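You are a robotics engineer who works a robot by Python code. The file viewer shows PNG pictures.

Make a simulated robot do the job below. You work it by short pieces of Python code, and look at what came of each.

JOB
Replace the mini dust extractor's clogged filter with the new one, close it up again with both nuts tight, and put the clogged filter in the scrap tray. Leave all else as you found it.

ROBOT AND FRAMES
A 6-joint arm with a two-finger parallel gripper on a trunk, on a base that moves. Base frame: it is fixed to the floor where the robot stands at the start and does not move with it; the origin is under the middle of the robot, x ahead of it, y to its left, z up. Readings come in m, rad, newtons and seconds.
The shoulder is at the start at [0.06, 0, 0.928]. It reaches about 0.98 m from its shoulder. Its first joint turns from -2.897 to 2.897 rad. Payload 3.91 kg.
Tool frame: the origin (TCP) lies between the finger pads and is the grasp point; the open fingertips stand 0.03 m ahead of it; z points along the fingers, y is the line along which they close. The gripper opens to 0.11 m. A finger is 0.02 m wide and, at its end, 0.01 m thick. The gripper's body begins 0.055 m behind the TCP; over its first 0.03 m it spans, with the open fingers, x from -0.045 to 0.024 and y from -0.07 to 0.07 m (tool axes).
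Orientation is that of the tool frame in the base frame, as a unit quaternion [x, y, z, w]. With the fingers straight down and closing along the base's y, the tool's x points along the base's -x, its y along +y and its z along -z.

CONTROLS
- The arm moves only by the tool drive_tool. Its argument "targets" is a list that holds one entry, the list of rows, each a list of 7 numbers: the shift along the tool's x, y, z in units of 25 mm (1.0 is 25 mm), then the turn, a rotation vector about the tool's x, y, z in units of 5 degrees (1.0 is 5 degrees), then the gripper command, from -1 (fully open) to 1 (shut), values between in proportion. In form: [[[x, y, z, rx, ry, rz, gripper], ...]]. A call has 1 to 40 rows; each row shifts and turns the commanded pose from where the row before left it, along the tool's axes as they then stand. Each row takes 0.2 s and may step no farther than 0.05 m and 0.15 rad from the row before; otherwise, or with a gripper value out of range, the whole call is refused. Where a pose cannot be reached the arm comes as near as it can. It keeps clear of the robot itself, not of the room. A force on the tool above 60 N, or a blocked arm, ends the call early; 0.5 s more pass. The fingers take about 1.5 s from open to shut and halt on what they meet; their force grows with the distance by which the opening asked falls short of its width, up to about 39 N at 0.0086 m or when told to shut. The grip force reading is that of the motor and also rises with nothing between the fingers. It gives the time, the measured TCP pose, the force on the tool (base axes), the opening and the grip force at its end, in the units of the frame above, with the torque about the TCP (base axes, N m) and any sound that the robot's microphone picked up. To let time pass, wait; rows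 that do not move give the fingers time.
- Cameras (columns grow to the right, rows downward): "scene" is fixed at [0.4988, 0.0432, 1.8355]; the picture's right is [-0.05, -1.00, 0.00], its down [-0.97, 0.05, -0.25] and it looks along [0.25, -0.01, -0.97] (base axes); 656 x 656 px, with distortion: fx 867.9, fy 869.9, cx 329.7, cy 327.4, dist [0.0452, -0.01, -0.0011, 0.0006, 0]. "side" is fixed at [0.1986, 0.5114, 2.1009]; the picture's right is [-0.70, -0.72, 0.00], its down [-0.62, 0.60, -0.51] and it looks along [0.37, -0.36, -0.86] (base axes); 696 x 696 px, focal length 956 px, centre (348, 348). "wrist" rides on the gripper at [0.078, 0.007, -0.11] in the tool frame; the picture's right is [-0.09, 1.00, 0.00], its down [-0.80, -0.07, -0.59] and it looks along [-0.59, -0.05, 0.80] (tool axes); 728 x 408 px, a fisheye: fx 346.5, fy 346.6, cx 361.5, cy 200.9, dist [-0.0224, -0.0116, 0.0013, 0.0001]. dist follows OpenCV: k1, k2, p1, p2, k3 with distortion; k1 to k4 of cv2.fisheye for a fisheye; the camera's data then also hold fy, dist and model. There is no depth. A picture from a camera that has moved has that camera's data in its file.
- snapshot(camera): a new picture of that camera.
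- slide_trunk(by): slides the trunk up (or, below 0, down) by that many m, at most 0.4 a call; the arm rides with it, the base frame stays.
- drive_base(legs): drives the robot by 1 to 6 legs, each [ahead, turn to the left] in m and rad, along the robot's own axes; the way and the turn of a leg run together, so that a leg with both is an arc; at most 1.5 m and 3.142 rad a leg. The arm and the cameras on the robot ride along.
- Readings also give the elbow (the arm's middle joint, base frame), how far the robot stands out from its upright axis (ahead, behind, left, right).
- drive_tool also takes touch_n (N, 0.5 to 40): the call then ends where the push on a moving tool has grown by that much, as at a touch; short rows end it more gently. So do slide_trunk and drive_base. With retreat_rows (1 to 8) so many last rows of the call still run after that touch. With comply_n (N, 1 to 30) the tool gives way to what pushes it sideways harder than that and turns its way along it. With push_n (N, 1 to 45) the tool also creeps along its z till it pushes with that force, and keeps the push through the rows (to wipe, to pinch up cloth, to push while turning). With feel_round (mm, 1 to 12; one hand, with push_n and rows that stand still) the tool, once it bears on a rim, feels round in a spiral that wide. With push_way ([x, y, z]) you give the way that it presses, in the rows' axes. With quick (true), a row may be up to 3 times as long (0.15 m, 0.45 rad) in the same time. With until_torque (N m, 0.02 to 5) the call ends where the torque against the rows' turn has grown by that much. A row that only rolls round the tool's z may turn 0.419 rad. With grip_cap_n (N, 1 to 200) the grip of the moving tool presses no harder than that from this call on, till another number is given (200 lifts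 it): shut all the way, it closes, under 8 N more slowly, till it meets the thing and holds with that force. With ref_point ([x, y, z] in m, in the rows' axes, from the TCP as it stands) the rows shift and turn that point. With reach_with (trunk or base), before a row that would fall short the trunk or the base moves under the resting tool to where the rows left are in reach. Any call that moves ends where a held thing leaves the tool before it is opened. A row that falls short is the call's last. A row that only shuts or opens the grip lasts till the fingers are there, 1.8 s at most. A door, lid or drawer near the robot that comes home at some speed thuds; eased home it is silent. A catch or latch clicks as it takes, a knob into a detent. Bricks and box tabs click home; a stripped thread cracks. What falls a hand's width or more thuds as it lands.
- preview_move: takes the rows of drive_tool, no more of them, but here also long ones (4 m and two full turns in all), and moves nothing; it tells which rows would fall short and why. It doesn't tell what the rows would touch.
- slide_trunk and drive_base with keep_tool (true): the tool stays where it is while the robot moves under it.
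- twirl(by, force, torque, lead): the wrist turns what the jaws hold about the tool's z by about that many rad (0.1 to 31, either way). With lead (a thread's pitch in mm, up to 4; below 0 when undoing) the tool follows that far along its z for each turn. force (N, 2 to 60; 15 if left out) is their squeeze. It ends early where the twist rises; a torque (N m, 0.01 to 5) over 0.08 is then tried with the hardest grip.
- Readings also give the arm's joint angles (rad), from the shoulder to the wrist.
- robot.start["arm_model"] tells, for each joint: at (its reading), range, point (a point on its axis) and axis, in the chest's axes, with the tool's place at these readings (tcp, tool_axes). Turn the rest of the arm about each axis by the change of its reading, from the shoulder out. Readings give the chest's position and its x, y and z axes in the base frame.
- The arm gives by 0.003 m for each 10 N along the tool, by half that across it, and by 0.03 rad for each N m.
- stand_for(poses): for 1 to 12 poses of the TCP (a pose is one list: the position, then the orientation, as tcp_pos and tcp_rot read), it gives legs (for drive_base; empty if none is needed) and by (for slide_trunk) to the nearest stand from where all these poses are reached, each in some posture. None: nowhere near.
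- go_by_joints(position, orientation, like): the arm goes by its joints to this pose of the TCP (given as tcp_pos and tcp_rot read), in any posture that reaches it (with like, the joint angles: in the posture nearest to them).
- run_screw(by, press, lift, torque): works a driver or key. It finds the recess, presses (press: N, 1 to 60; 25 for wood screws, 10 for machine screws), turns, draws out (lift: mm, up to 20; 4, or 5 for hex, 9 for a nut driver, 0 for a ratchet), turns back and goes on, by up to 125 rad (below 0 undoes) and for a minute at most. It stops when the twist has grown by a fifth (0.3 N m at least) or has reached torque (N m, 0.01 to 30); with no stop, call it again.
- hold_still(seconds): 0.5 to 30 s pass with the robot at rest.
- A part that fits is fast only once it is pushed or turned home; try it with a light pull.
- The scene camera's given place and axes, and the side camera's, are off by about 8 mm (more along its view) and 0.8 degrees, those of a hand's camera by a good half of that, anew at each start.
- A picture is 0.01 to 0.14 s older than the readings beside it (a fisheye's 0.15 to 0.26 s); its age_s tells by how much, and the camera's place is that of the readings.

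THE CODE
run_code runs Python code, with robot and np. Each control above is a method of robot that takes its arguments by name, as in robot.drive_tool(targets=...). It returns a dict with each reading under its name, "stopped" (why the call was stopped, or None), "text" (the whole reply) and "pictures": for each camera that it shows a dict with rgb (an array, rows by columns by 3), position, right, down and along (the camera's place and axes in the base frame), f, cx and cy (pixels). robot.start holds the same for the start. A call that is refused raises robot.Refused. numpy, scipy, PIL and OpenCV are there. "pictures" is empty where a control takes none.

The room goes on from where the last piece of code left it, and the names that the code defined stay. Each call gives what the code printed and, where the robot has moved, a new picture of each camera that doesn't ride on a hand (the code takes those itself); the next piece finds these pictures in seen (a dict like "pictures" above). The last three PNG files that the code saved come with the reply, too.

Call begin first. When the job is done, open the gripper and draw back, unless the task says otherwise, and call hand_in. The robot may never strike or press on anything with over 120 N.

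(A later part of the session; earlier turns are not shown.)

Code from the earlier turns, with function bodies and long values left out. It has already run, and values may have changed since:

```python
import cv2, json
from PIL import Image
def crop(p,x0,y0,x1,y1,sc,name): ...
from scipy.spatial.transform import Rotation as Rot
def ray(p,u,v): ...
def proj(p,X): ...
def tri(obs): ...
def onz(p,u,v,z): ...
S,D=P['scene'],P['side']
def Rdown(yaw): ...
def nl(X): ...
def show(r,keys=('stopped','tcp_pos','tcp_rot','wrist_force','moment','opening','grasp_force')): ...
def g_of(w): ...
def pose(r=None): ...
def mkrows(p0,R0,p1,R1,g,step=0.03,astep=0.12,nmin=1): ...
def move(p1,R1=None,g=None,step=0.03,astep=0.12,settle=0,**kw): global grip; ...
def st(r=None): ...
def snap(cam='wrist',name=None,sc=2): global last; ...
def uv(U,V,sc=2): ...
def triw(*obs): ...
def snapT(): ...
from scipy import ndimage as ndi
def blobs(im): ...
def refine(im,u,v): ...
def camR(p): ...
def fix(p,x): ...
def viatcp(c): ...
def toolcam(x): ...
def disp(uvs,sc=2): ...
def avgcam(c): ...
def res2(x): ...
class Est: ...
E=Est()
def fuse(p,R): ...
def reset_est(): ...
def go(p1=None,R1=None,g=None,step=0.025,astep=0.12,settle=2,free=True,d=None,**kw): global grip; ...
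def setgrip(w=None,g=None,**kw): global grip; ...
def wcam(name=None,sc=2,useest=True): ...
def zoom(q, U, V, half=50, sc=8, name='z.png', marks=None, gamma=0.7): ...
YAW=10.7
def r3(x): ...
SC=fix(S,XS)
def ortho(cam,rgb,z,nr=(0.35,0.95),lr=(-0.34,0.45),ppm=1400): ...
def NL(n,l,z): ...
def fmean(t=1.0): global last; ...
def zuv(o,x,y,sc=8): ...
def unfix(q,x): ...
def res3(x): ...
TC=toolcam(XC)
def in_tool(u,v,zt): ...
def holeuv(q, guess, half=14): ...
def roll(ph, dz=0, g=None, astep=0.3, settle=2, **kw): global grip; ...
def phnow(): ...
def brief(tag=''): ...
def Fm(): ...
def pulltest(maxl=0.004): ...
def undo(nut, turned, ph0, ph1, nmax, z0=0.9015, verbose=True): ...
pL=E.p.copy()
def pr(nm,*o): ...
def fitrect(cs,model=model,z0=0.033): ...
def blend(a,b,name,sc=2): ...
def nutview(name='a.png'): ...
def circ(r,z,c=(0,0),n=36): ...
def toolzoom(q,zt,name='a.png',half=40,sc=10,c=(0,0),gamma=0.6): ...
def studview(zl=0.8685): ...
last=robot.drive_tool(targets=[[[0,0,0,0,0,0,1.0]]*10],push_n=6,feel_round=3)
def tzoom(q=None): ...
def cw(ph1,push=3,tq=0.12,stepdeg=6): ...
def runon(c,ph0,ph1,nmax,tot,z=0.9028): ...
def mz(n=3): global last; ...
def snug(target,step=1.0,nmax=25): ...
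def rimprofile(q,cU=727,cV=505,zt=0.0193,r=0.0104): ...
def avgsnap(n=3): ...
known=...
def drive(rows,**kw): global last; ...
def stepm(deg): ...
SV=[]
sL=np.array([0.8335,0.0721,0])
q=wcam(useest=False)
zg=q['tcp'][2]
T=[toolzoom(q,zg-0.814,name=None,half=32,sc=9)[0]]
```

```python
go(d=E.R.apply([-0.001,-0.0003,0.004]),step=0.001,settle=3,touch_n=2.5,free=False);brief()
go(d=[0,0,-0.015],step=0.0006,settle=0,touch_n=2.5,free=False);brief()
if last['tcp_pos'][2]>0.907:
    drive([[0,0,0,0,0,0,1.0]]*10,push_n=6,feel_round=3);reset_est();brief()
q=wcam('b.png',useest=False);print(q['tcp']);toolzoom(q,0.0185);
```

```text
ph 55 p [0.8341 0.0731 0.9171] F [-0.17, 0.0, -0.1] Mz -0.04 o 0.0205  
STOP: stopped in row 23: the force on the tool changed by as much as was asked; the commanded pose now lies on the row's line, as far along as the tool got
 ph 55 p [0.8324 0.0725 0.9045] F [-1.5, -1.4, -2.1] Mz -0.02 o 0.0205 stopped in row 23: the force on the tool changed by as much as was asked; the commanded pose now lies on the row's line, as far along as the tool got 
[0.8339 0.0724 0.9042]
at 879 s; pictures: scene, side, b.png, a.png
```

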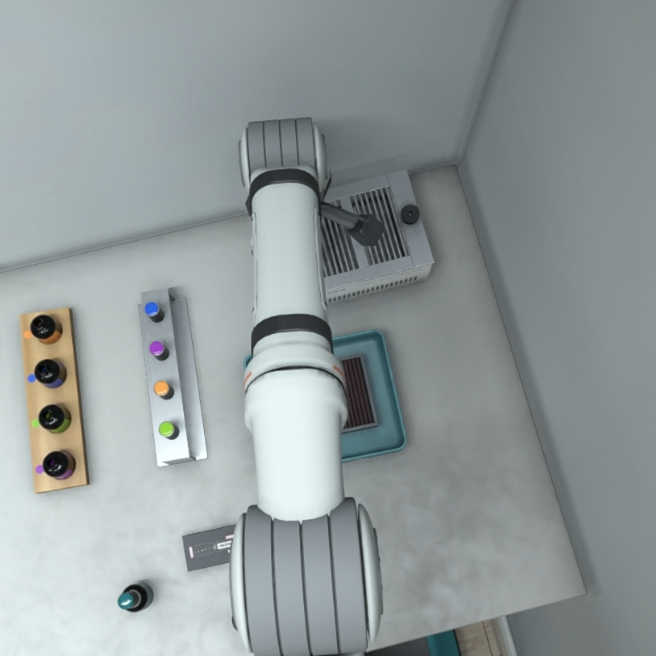

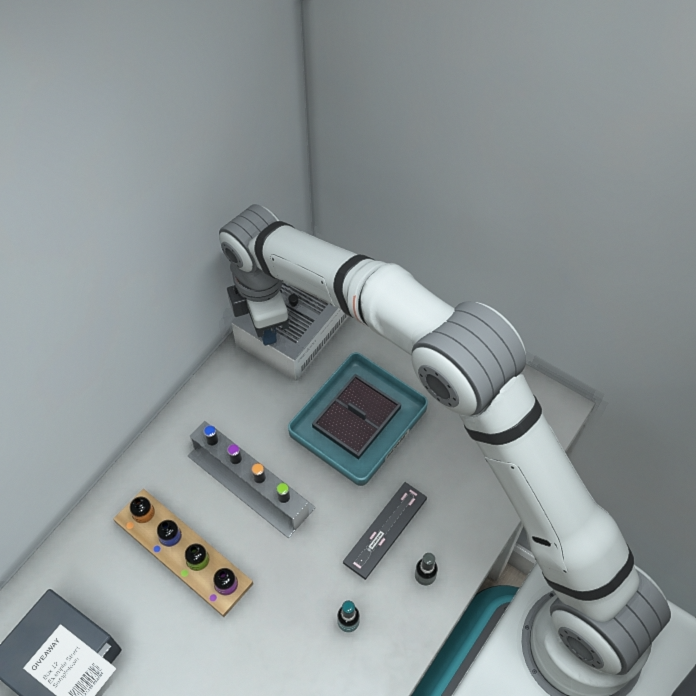

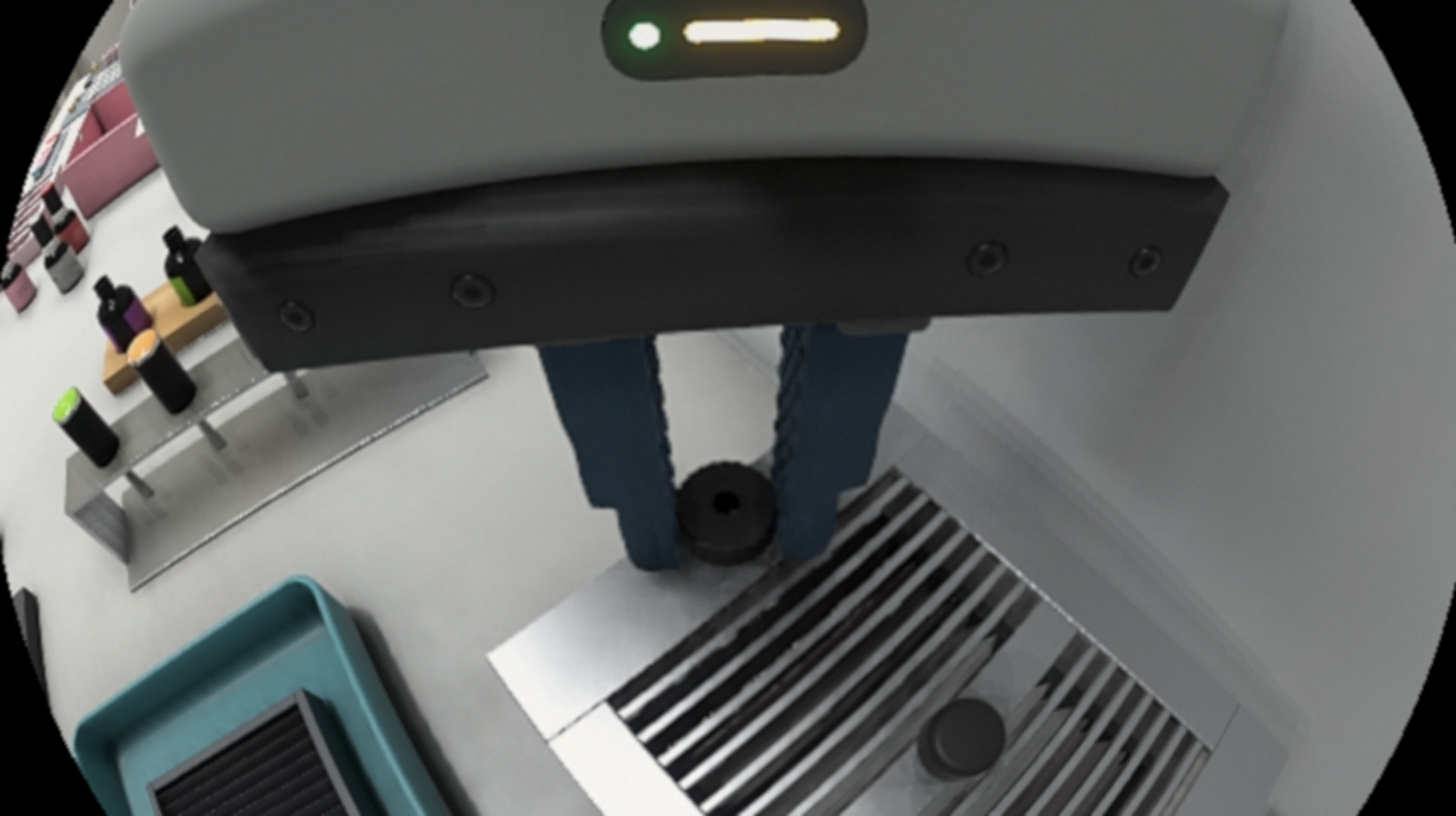

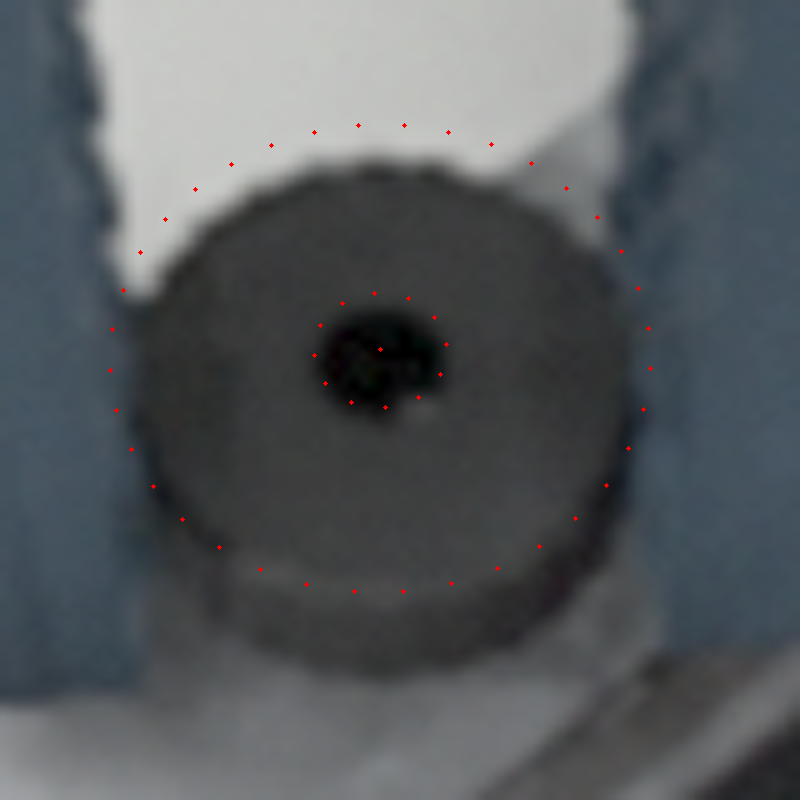

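```python
setgrip(0.030);brief('open');T0=[tzoom()]
setgrip(g=1,grip_cap_n=15);brief('grip')
totL=cw(-60);brief('cw')
if not last['stopped']:
    setgrip(0.030);T0.append(tzoom());reset_est()
    totL,T=runon((0.8333,0.0720),60,-60,6,totL,z=0.9035)
    T=(T0+T)[-6:]
    while len(T)<6: T.append(T[0]*0)
    Image.fromarray(np.vstack([np.hstack(T[:3]),np.hstack(T[3:6])])).save('a.png')
```

```text
open ph 55 p [0.8339 0.0729 0.9046] F [-0.33, -0.38, -0.26] Mz 0.01 o 0.0299  
grip ph 55 p [0.8338 0.0731 0.9042] F [-0.21, 0.12, 0.61] Mz 0.02 o 0.0212  
cw ph -60 p [0.8323 0.0719 0.9037] F [-0.68, -0.14, 2.55] Mz 0.0 o 0.0212  
0.65 [-0.24 -0.4 ] ph -60 p [0.8342 0.0717 0.9015] F [-1.05, -2.92, 3.21] Mz -0.01 o 0.0213  
0.99 [-0.14 -0.02] ph -60 p [0.8334 0.073  0.9038] F [0.24, 2.19, 3.33] Mz -0.01 o 0.0195  
1.32 [-2.21  0.33] ph -60 p [0.8345 0.0742 0.9035] F [-2.75, 6.37, 3.17] Mz 0.02 o 0.021  
off by [ 0.0007 -0.0048 -0.0023]
1.65 [-0.32  1.17] ph -60 p [0.8339 0.0701 0.8999] F [1.39, 7.15, 2.0] Mz -0.01 o 0.0206  
1.99 [ 2.54 -1.74] ph -60 p [0.8332 0.0665 0.9003] F [2.73, -5.99, 3.37] Mz -0.01 o 0.0195  
2.32 [ 1.4  -0.51] ph -60 p [0.8307 0.0718 0.9026] F [-2.66, -5.22, 3.29] Mz 0.04 o 0.0207
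at 960 s; pictures: scene, side, a.png
```

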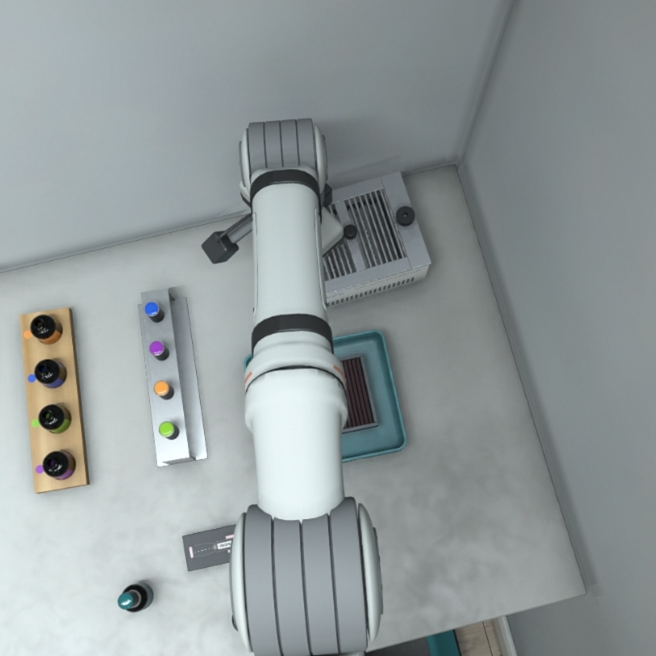

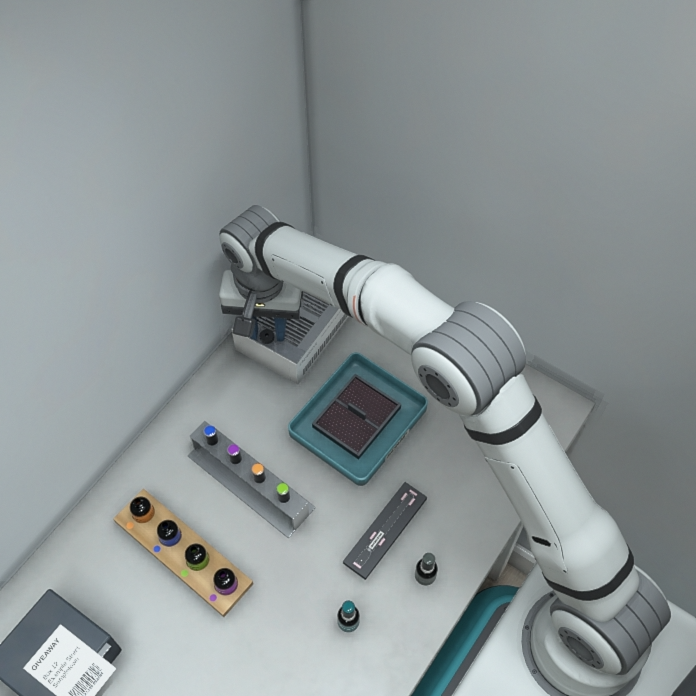

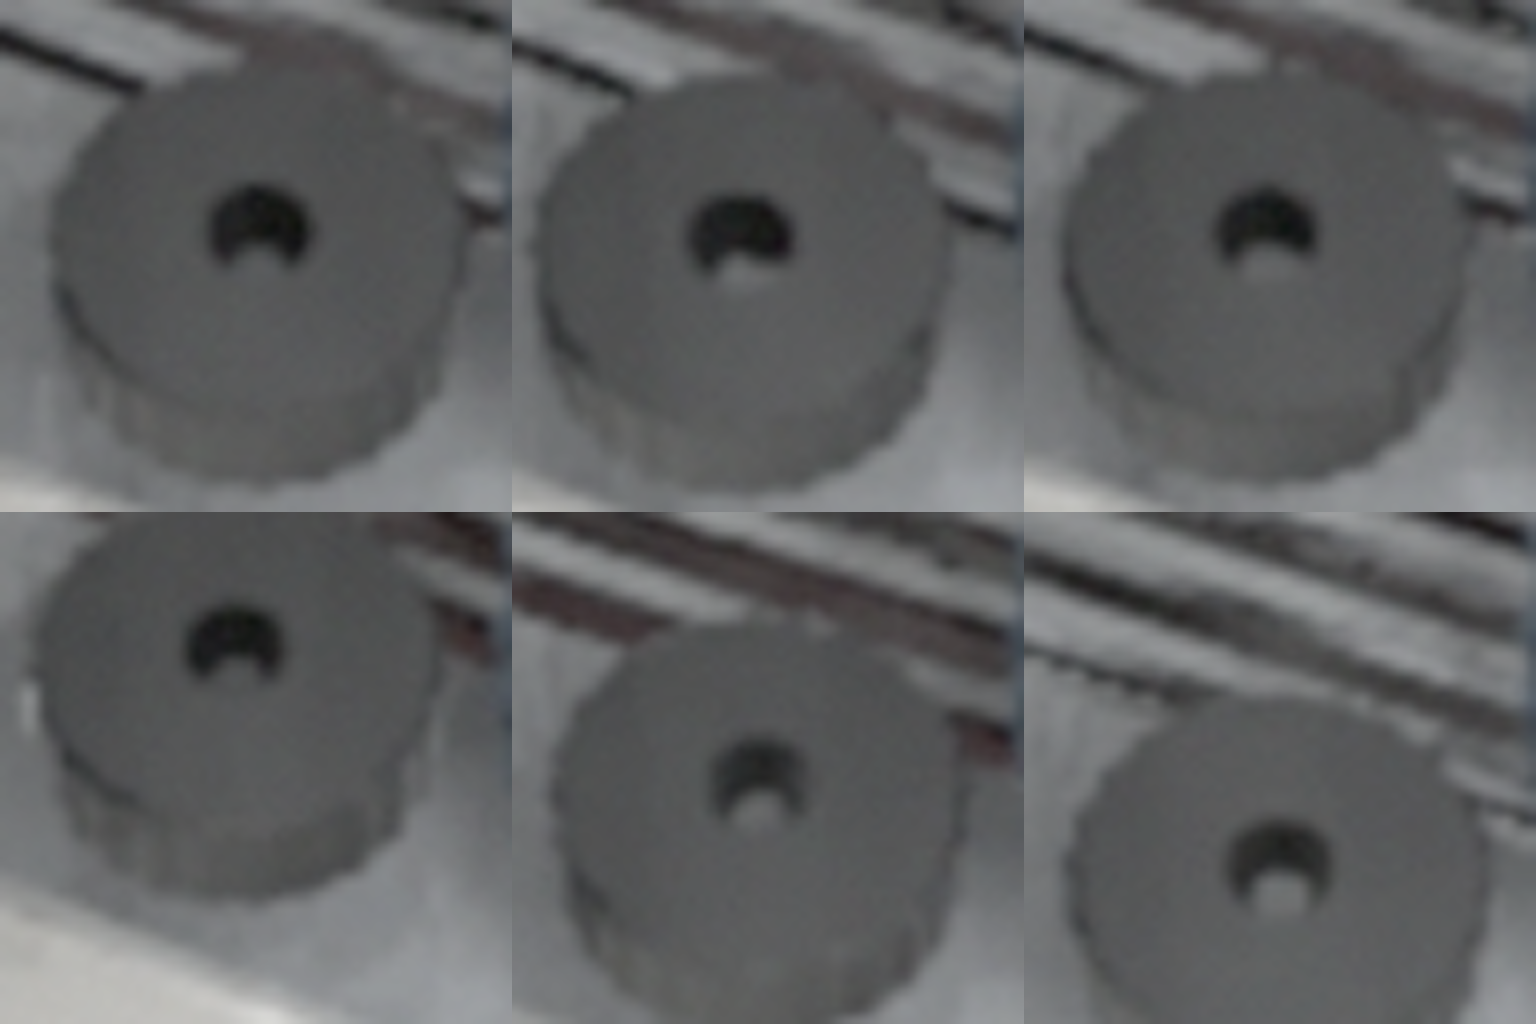

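```python
def findhole(q,zt):
    im=cv2.cvtColor(q['rgb'],cv2.COLOR_RGB2GRAY).astype(np.float32)
    u0,v0=proj(TC,[0,0,zt])[0]
    d=ndi.gaussian_filter(im,1.8)-ndi.gaussian_filter(im,5)
    best=None
    for v in range(int(v0)-18,int(v0)+19):
        for u in range(int(u0)-14,int(u0)+15):
            ring=np.array([im[int(round(v+13*np.sin(a))),int(round(u+13*np.cos(a)))] for a in np.linspace(0,6.28,16,endpoint=False)])
            s=d[v,u]+0.8*ring.std()
            if best is None or s<best[0]: best=(s,u,v)
    _,u,v=best
    w=im[v-9:v+10,u-9:u+10];bg=np.median(w);m=np.clip((bg+w.min())/2-w,0,None)
    cy,cx=ndi.center_of_mass(m)
    return u-9+cx,v-9+cy-2.0
def centre(ztop=0.883,zgrip=0.9025,it=3):
    for k in range(it):
        q=wcam(useest=False);z=(q['tcp'][2]+last['tcp_pos'][2])/2;zt=z-ztop
        u,v=findhole(q,zt);e=in_tool(u,v,zt)
        ok=np.hypot(e[0],e[1])<0.0007 and abs(z-zgrip)<0.0015
        print('   centre',(e[:2]*1000).round(1),round(z,4))
        if ok or k==it-1: break
        reset_est();go(d=E.R.apply([e[0],e[1],0])+[0,0,0.7*(zgrip-z)],settle=3,free=False)
    return toolzoom(q,zt,name=None,half=32,sc=8,c=e[:2])[0]
T=[centre(it=2)]
reset_est();roll(60,astep=0.2,settle=3)
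T.append(centre())
Image.fromarray(np.hstack(T)).save('a.png');brief()
```

```text
centre [ 6.3 -0.3] 0.9023
off by [ 0.0019  0.0037 -0.0025]
   centre [-0.1 -1.7] 0.9005
   centre [3.1 0.3] 0.9007
   centre [ 0.3 -0.5] 0.9018
 ph 60 p [0.8265 0.0777 0.9019] F [-0.08, -0.01, 0.06] Mz 0.01 o 0.0299
at 965 s; pictures: scene, side, a.png
```

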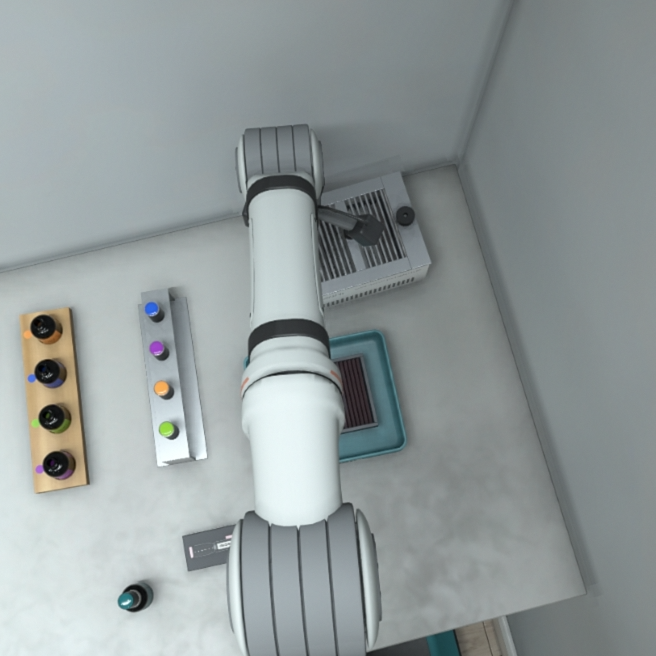

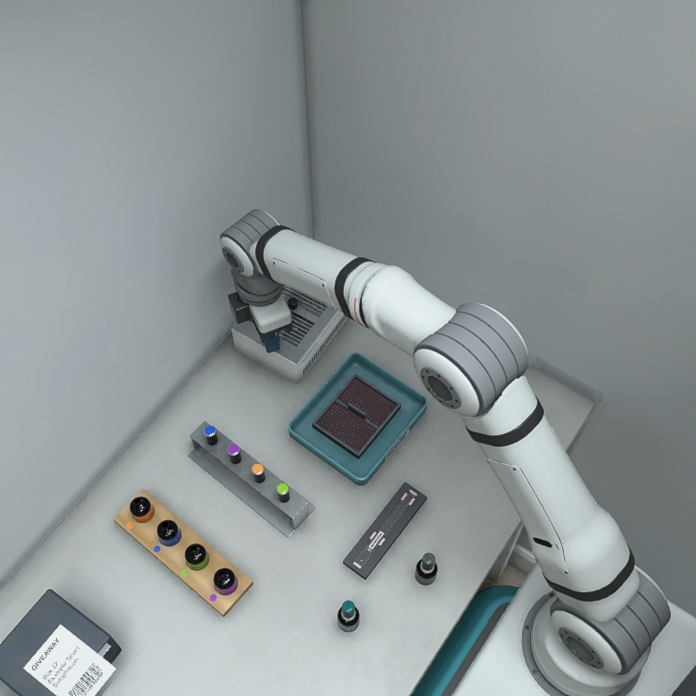

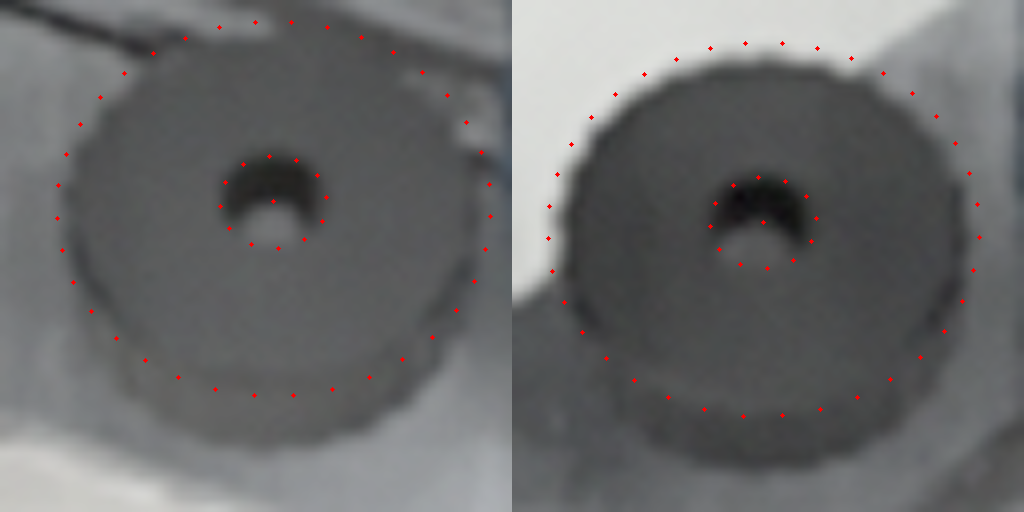

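```python
for i in range(4):
    setgrip(g=1,grip_cap_n=15);f0=Fm()
    totL+=cw(-60,push=2);brief('%.2f %s'%(totL/360,f0[:2]))
    if last['stopped']: break
    setgrip(0.030);reset_est();roll(60,astep=0.2,settle=3);centre()
q=wcam(useest=False);toolzoom(q,0.0195);
```

```text
2.65 [-0.32 -0.22] ph -60 p [0.8271 0.0766 0.9025] F [-1.04, 2.5, 2.01] Mz 0.05 o 0.0213  
   centre [ 0.5 -0. ] 0.9017
2.99 [-0.71 -0.38] ph -60 p [0.8264 0.0776 0.9021] F [-0.12, -0.48, 2.32] Mz 0.0 o 0.0202  
   centre [1.1 0.2] 0.9
   centre [-0.4 -0.5] 0.9024
3.21 [ 1.23 -0.22] ph -18 p [0.8266 0.076  0.9021] F [0.7, 0.2, 1.3] Mz -0.06 o 0.0208 stopped in row 15: the torque grew by the amount asked; the commanded pose is now the measured one
at 994 s; pictures: scene, side, a.png
```

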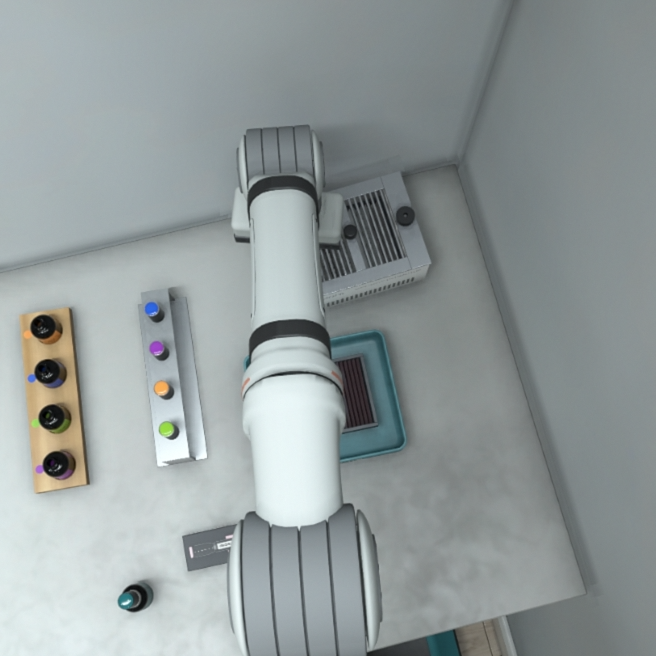

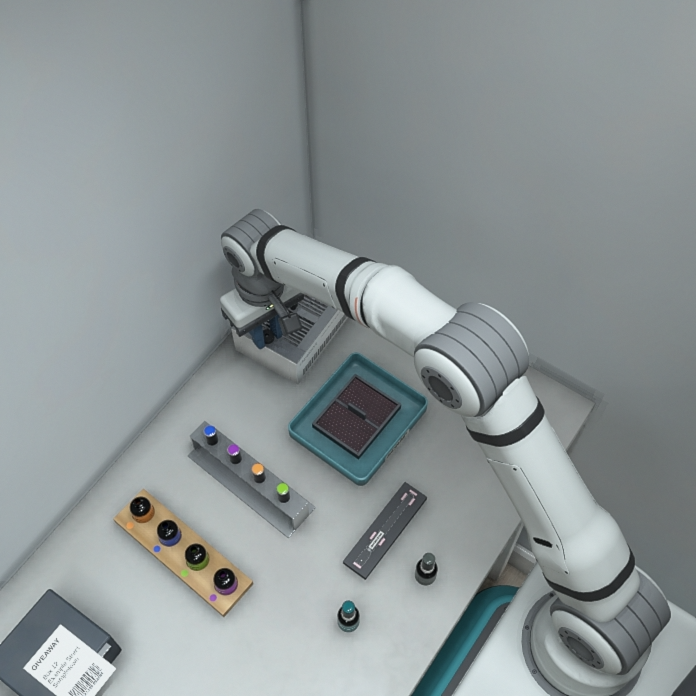

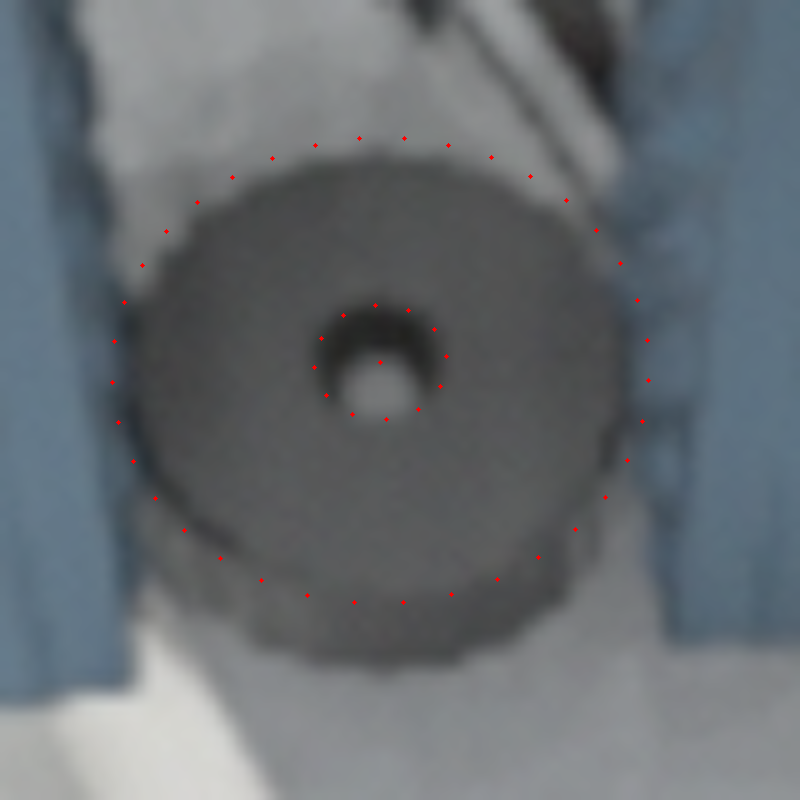

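```python
setgrip(0.030);reset_est();roll(60,astep=0.2,settle=3);centre(0.8825)
setgrip(g=1,grip_cap_n=25);brief()
ms=[]
for i in range(38):
    stepm(3);ms.append(last['moment'][2])
    if last['stopped'] or (len(ms)>=3 and np.mean(ms[-3:])>0.21): break
reset_est();print();brief()
q=wcam('a.png',useest=False)
```

```text
centre [ 0.4 -0.4] 0.9013
 ph 60 p [0.8264 0.0767 0.9032] F [1.48, -0.09, 0.56] Mz 0.03 o 0.0209  
57.4: 0.08   54.4: 0.04   51.6: 0.14   48.8: 0.13   45.6: 0.09   42.3: 0.09   39.9: 0.16   36.5: 0.12   33.5: 0.12   30.3: 0.04   27.4: 0.01   24.6: 0.10   21.6: 0.15   18.6: 0.15   15.3: 0.07   12.5: 0.11   9.3: 0.12   6.7: 0.14   3.8: 0.14   0.6: 0.21   -2.4: 0.17   -5.7: 0.17   -8.3: 0.15   -11.6: 0.15   -14.4: 0.20   -17.5: 0.15   -20.7: 0.10   -23.3: 0.15   -26.4: 0.20   -29.6: 0.21   -32.5: 0.17   -35.4: 0.13   -38.4: 0.26   -41.4: 0.23   -44.2: 0.26   
 ph -44 p [0.8276 0.0776 0.9026] F [0.9, 0.2, 0.7] Mz 0.26 o 0.0198
at 1017 s; pictures: scene, side, a.png
```

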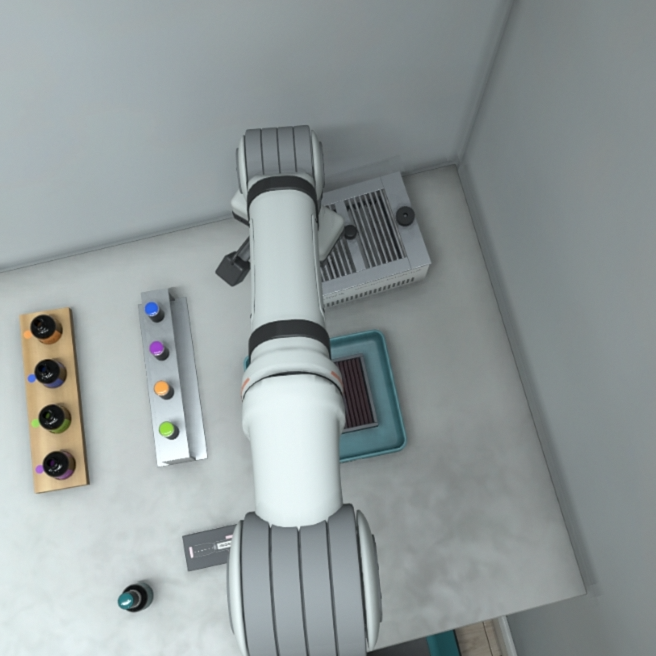

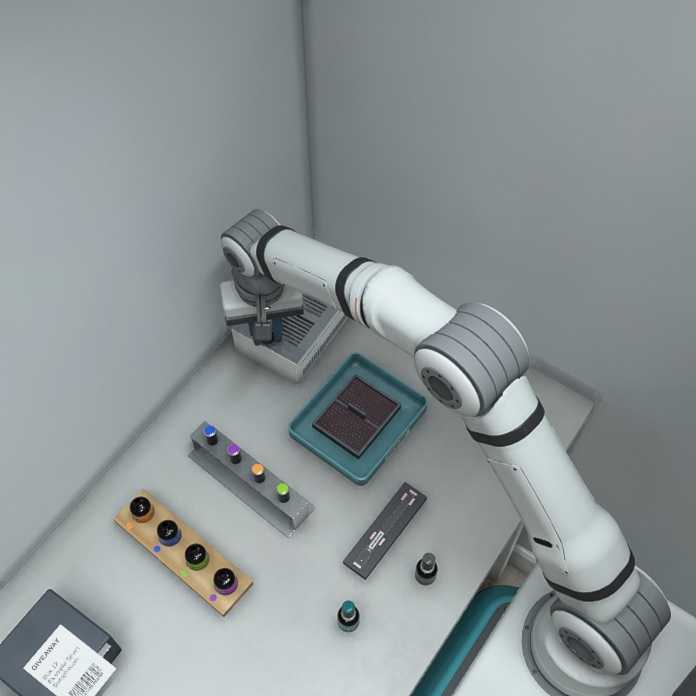

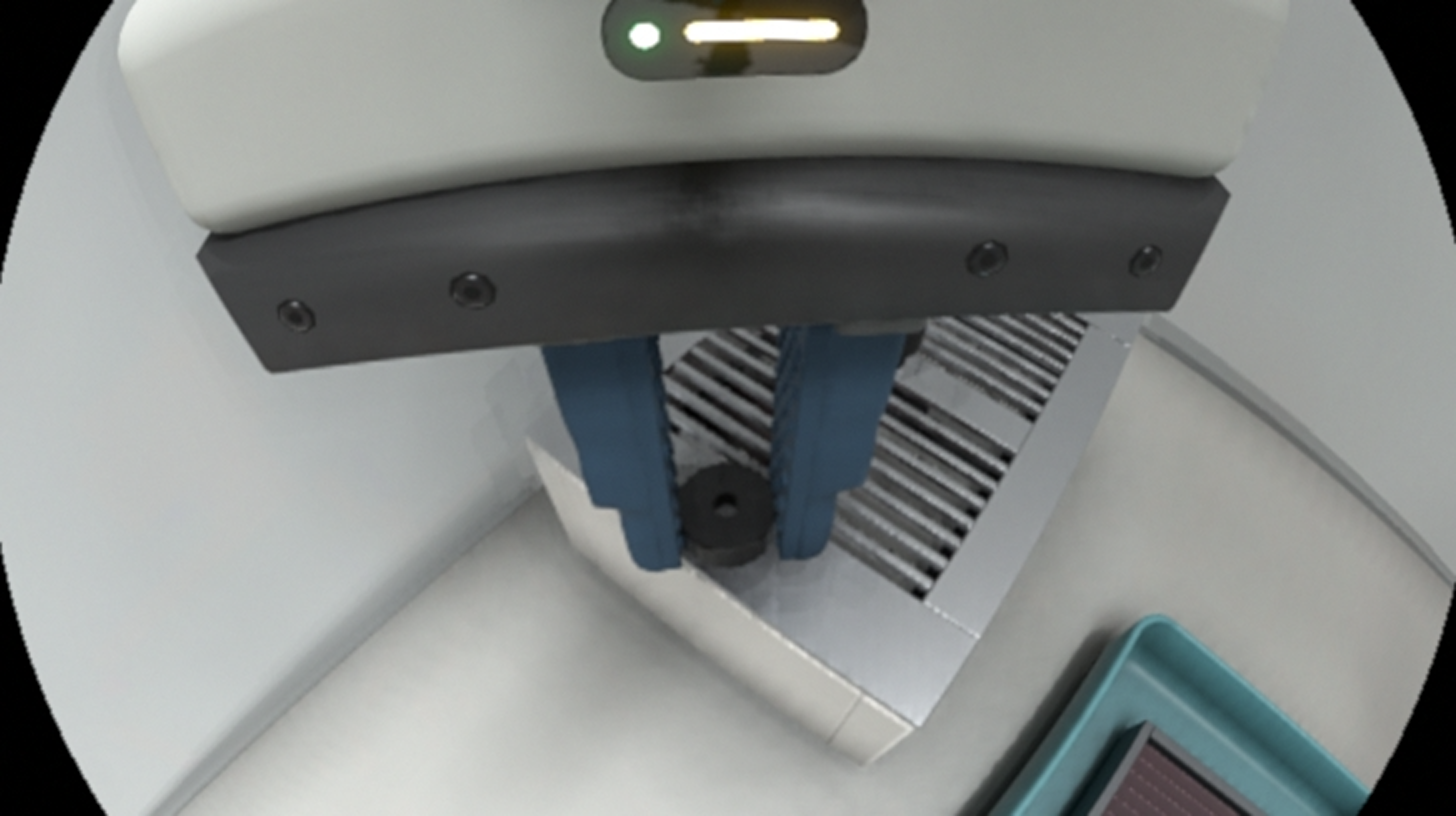

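```python
setgrip(0.034);reset_est();go(d=[0,0,0.035],step=0.005)
go((0.70,0.03,0.97),YAW)
go((0.62,0.05,0.97),YAW)
s_=robot.snapshot(camera='scene')['pictures']['scene']
def darkc(im,u,v,r=13):
    g=cv2.cvtColor(im,cv2.COLOR_RGB2GRAY).astype(np.float32)
    g=cv2.resize(g[v-r:v+r+1,u-r:u+r+1],None,fx=4,fy=4,interpolation=cv2.INTER_CUBIC)
    m=ndi.binary_opening(ndi.binary_fill_holes(g<85),structure=cv2.getStructuringElement(cv2.MORPH_ELLIPSE,(41,41)))
    cy,cx=ndi.center_of_mass(m);return u-r+(cx+.5)/4-.5,v-r+(cy+.5)/4-.5
def nutsXY(im,a,b): return [onz(SC,*darkc(im,*c),0.88) for c in (a,b)]
o0=nutsXY(S['rgb'],(297,242),(411,214));o1=nutsXY(s_['rgb'],(294,248),(405,216))
def summ(o): return (o[0]+o[1])/2,np.degrees(np.arctan2(*(o[0]-o[1])[1::-1]))-90
print(summ(o0),summ(o1))
crop(s_,255,145,455,325,5,'a.png')
```

```text
(array([0.8479, 0.005 , 0.88  ]), np.float64(11.0775776518484)) (array([0.8425, 0.0108, 0.88  ]), np.float64(14.089335063353403))
at 1024 s; pictures: scene, side, a.png
```

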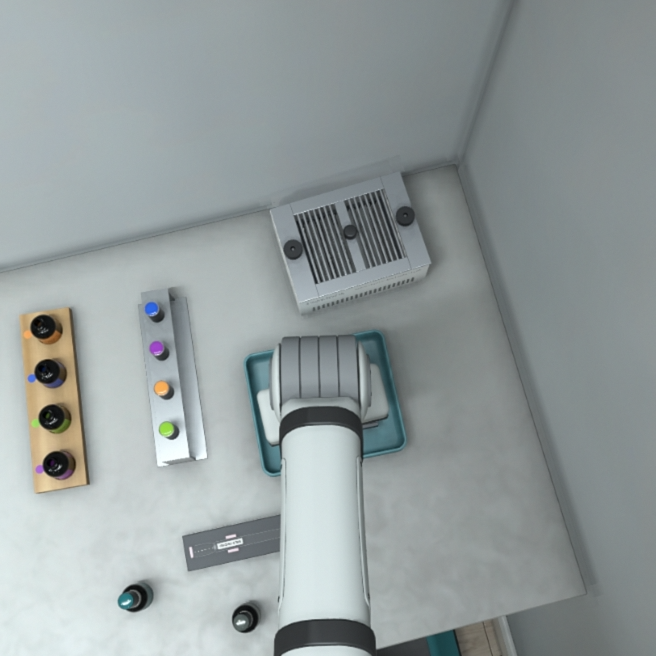

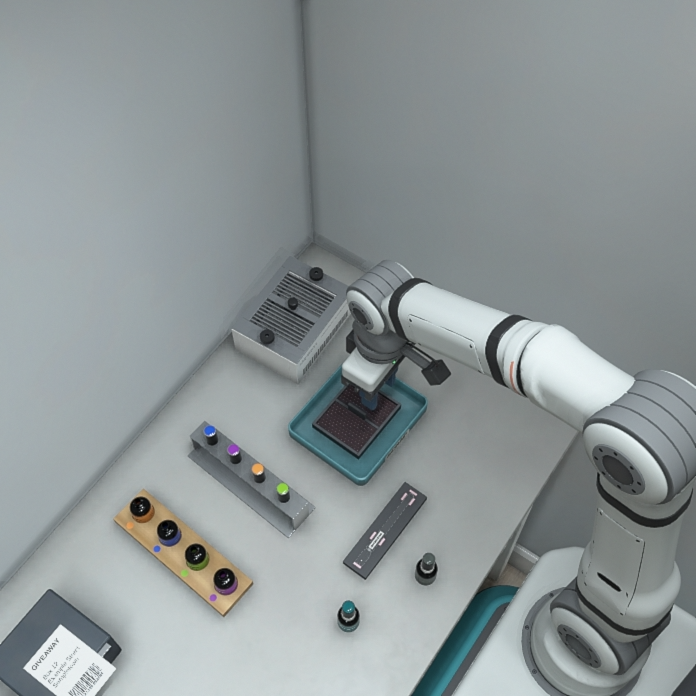

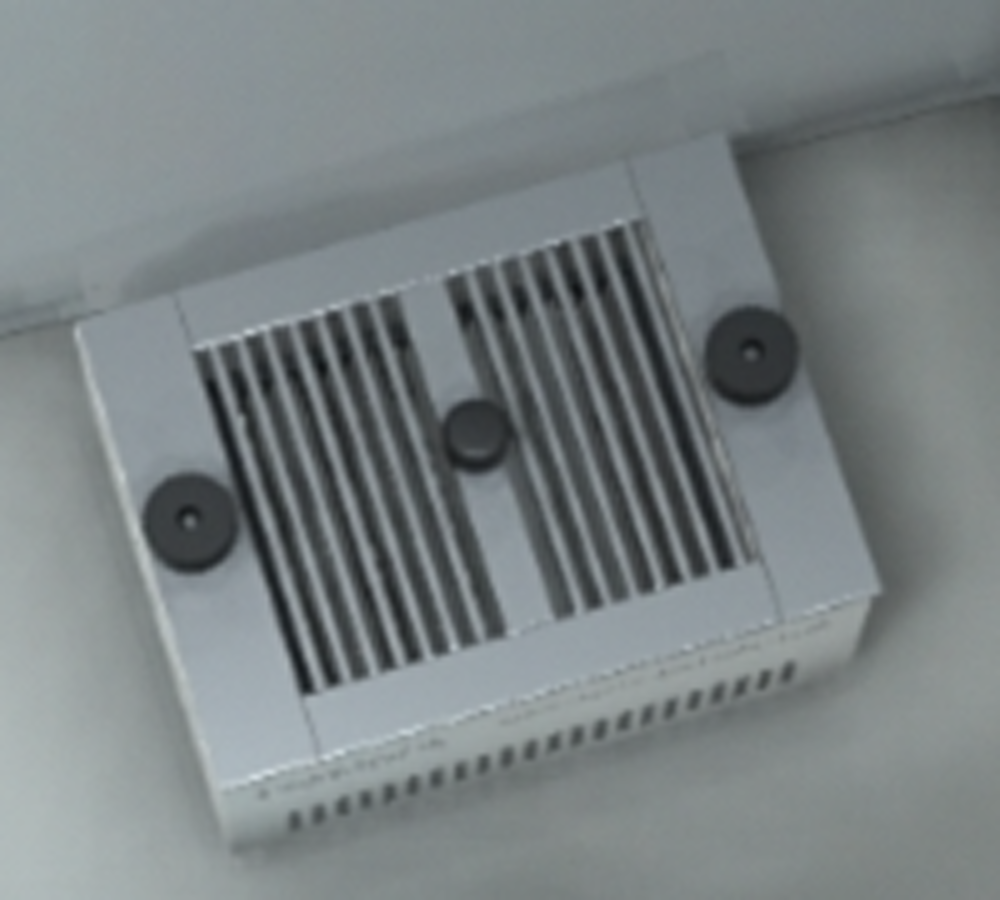

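```python
nr=o1[1]
go((0.80,-0.04,0.95),YAW,g=g_of(0.032));go((nr[0],nr[1],0.93),YAW)
go((nr[0],nr[1],0.9025),YAW,step=0.003,touch_n=3,settle=3);brief()
T=[centre(0.8825)]
setgrip(g=1,grip_cap_n=25);brief()
for i in range(3): stepm(3)
print();setgrip(0.032);reset_est();go(d=[0,0,0.03],step=0.005)
kn=summ(o1)[0]
go((kn[0],kn[1],0.932),14);go((kn[0],kn[1],0.9015),14,step=0.003,touch_n=3,settle=3);brief()
q=wcam('a.png',useest=False)
```

```text
ph -0 p [ 0.8597 -0.0566  0.9034] F [-0.16, -0.04, 0.13] Mz 0.0 o 0.0318  
   centre [-1.  1.] 0.9032
   centre [ 0.1 -0.3] 0.902
 ph -0 p [ 0.8593 -0.055   0.9024] F [-0.51, 0.15, -0.19] Mz -0.01 o 0.0206  
-2.7: 0.16   -5.8: 0.08   -8.8: 0.07   
 ph 3 p [0.8418 0.0117 0.9026] F [-0.16, -0.31, 0.01] Mz 0.01 o 0.0316
at 1041 s; pictures: scene, side, a.png
```

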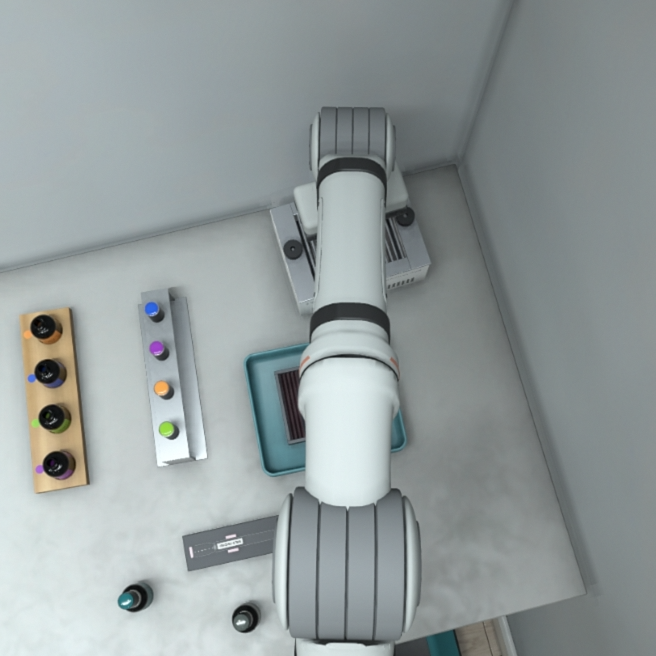

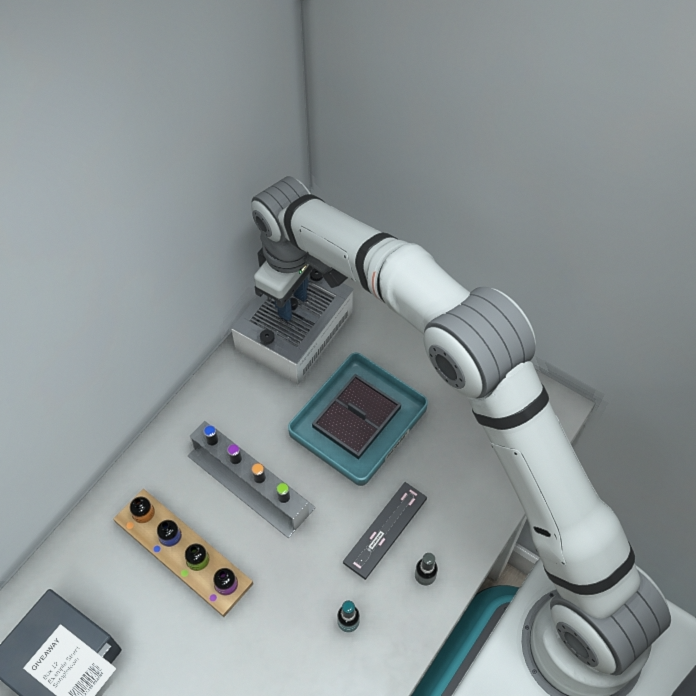

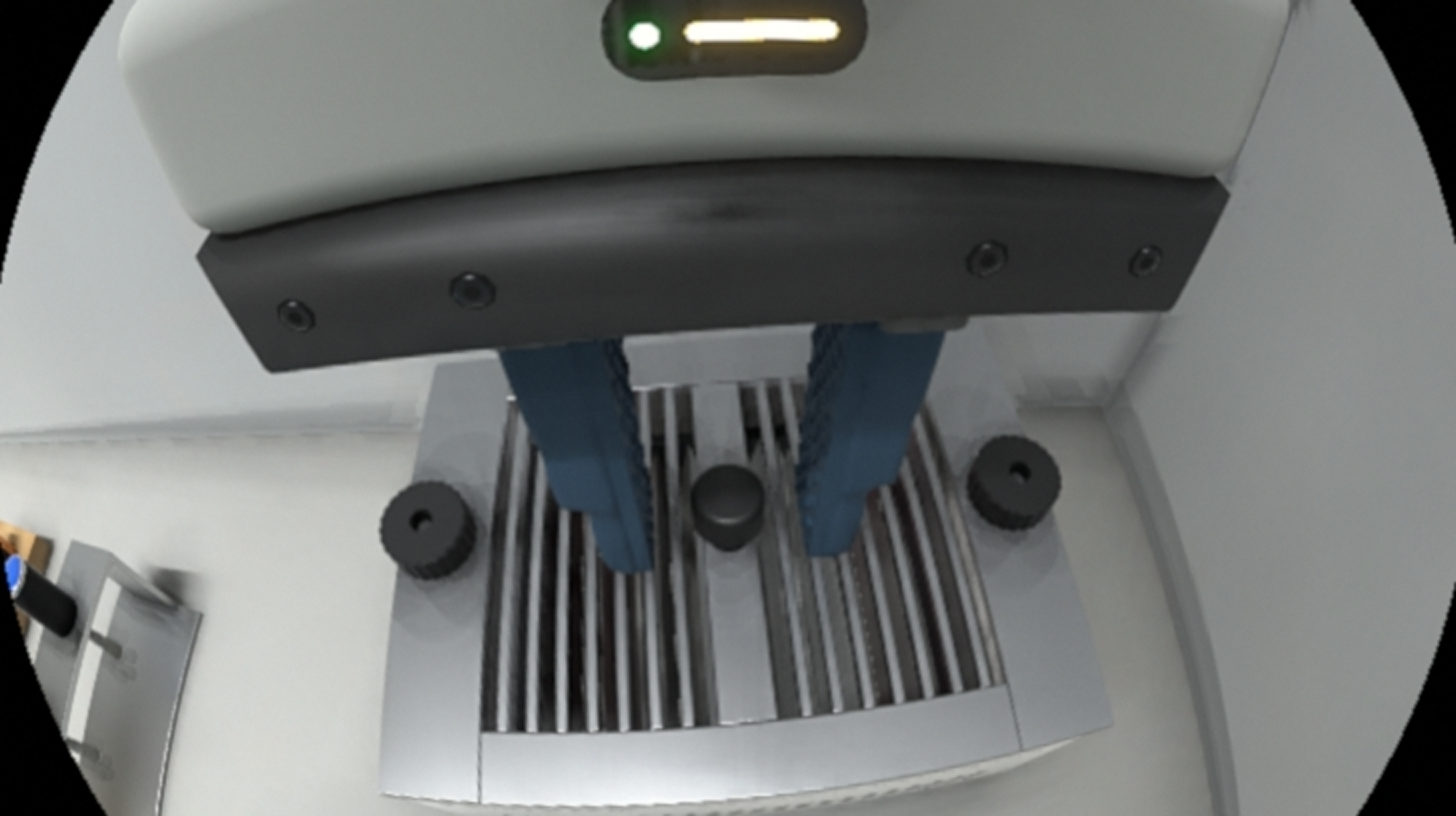

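```python
setgrip(g=1,grip_cap_n=30);brief();reset_est()
go(E.p+[0.0058,-0.0064,0.0005],Rot.from_euler('z',-3,degrees=True)*E.R,step=0.001,astep=0.01,free=False,touch_n=15,settle=3);brief()
setgrip(0.032);reset_est();go(d=[0,0,0.03],step=0.005)
go((0.8608,-0.0605,0.932),YAW);go((0.8608,-0.0605,0.9025),YAW,step=0.003,touch_n=3,settle=3);brief()
T=[centre(0.8825)]
setgrip(g=1,grip_cap_n=25);brief()
p0_=phnow()
drive([[0,0,0,0,0,0.3,1.0]]*10+[[0,0,0,0,0,0,1.0]]*2,until_torque=0.19);brief();print('turned',p0_-phnow())
reset_est();q=wcam(useest=False);toolzoom(q,0.0195);
```

```text
ph 3 p [0.8423 0.0113 0.9031] F [0.94, -1.39, 0.6] Mz 0.0 o 0.0148  
 ph 0 p [0.8467 0.0069 0.9024] F [-2.55, 5.18, -0.55] Mz 0.04 o 0.0148  
 ph -0 p [ 0.8608 -0.0598  0.902 ] F [0.1, 0.01, 0.04] Mz -0.03 o 0.0316  
   centre [-0.8  2.2] 0.9015
   centre [ 0.  -0.5] 0.9027
 ph -0 p [ 0.861  -0.0574  0.9025] F [-0.43, -0.34, 0.14] Mz 0.0 o 0.0208  
 ph -15 p [ 0.8604 -0.0573  0.9025] F [-0.59, -2.81, 0.05] Mz 0.03 o 0.0205  
turned 14.912293828312112
at 1060 s; pictures: scene, side, a.png
```

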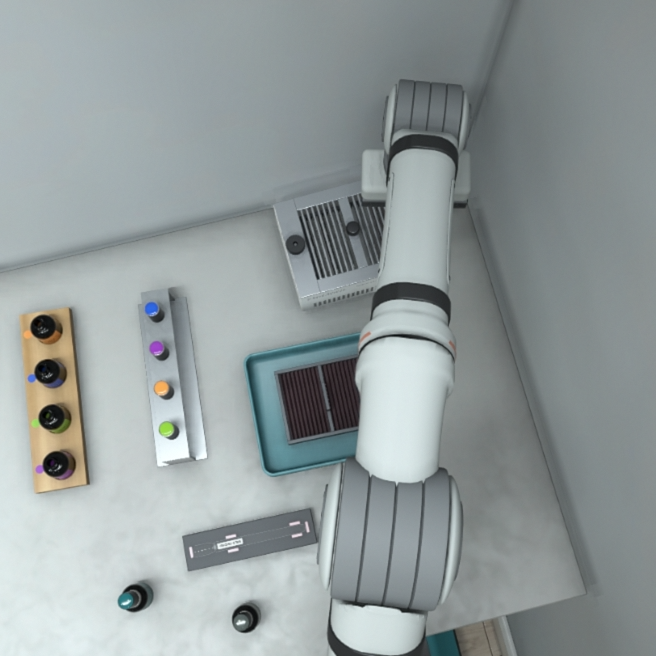

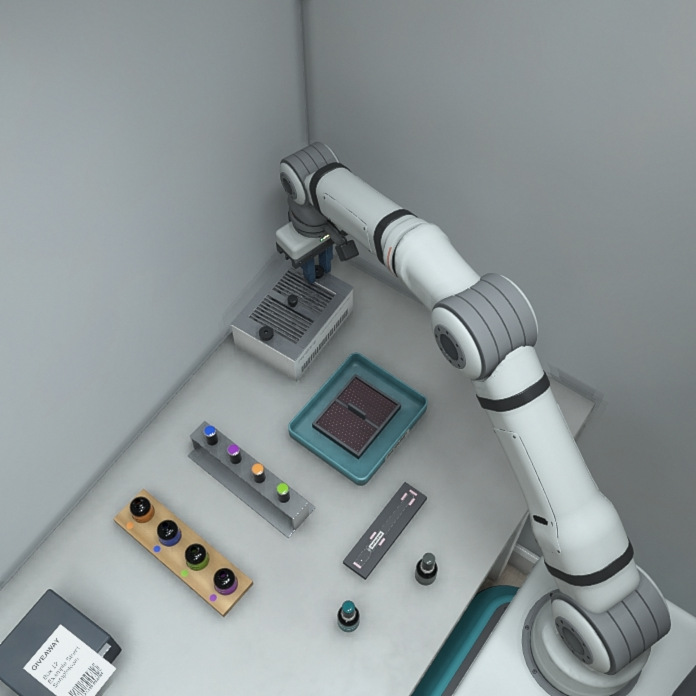

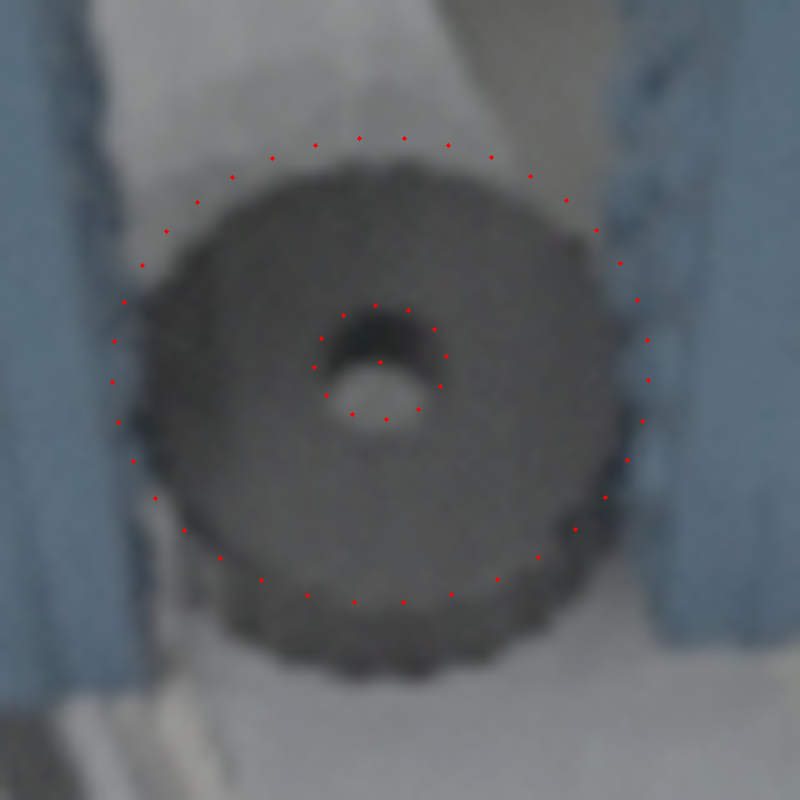

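```python
for tq in (0.08,0.13):
    setgrip(0.028);setgrip(g=1,grip_cap_n=25);m0=mz();p0_=phnow()
    drive([[0,0,0,0,0,0.3,1.0]]*4+[[0,0,0,0,0,0,1.0]]*1,until_torque=tq);print(tq,'m0',round(m0,3),'turned',round(p0_-phnow(),1),last['moment'],last['stopped'])
for i in range(4):
    t0=last['t'];drive([[0,0,0,0,0,0.5,1.0]]);print(round(phnow(),1),last['moment'][2],round(last['t']-t0,2))
reset_est()
```

```text
0.08 m0 -0.003 turned 5.2 [0.09, 0.03, -0.16] stopped in row 5: the torque grew by the amount asked; the commanded pose is now the measured one
0.13 m0 -0.03 turned 1.2 [0.03, -0.07, -0.1] stopped in row 3: the torque grew by the amount asked; the commanded pose is now the measured one
-22.8 0.23 0.5
-25.4 0.28 0.6
-27.8 0.28 0.5
-30.4 0.23 0.6
at 1071 s; pictures: scene, side
```

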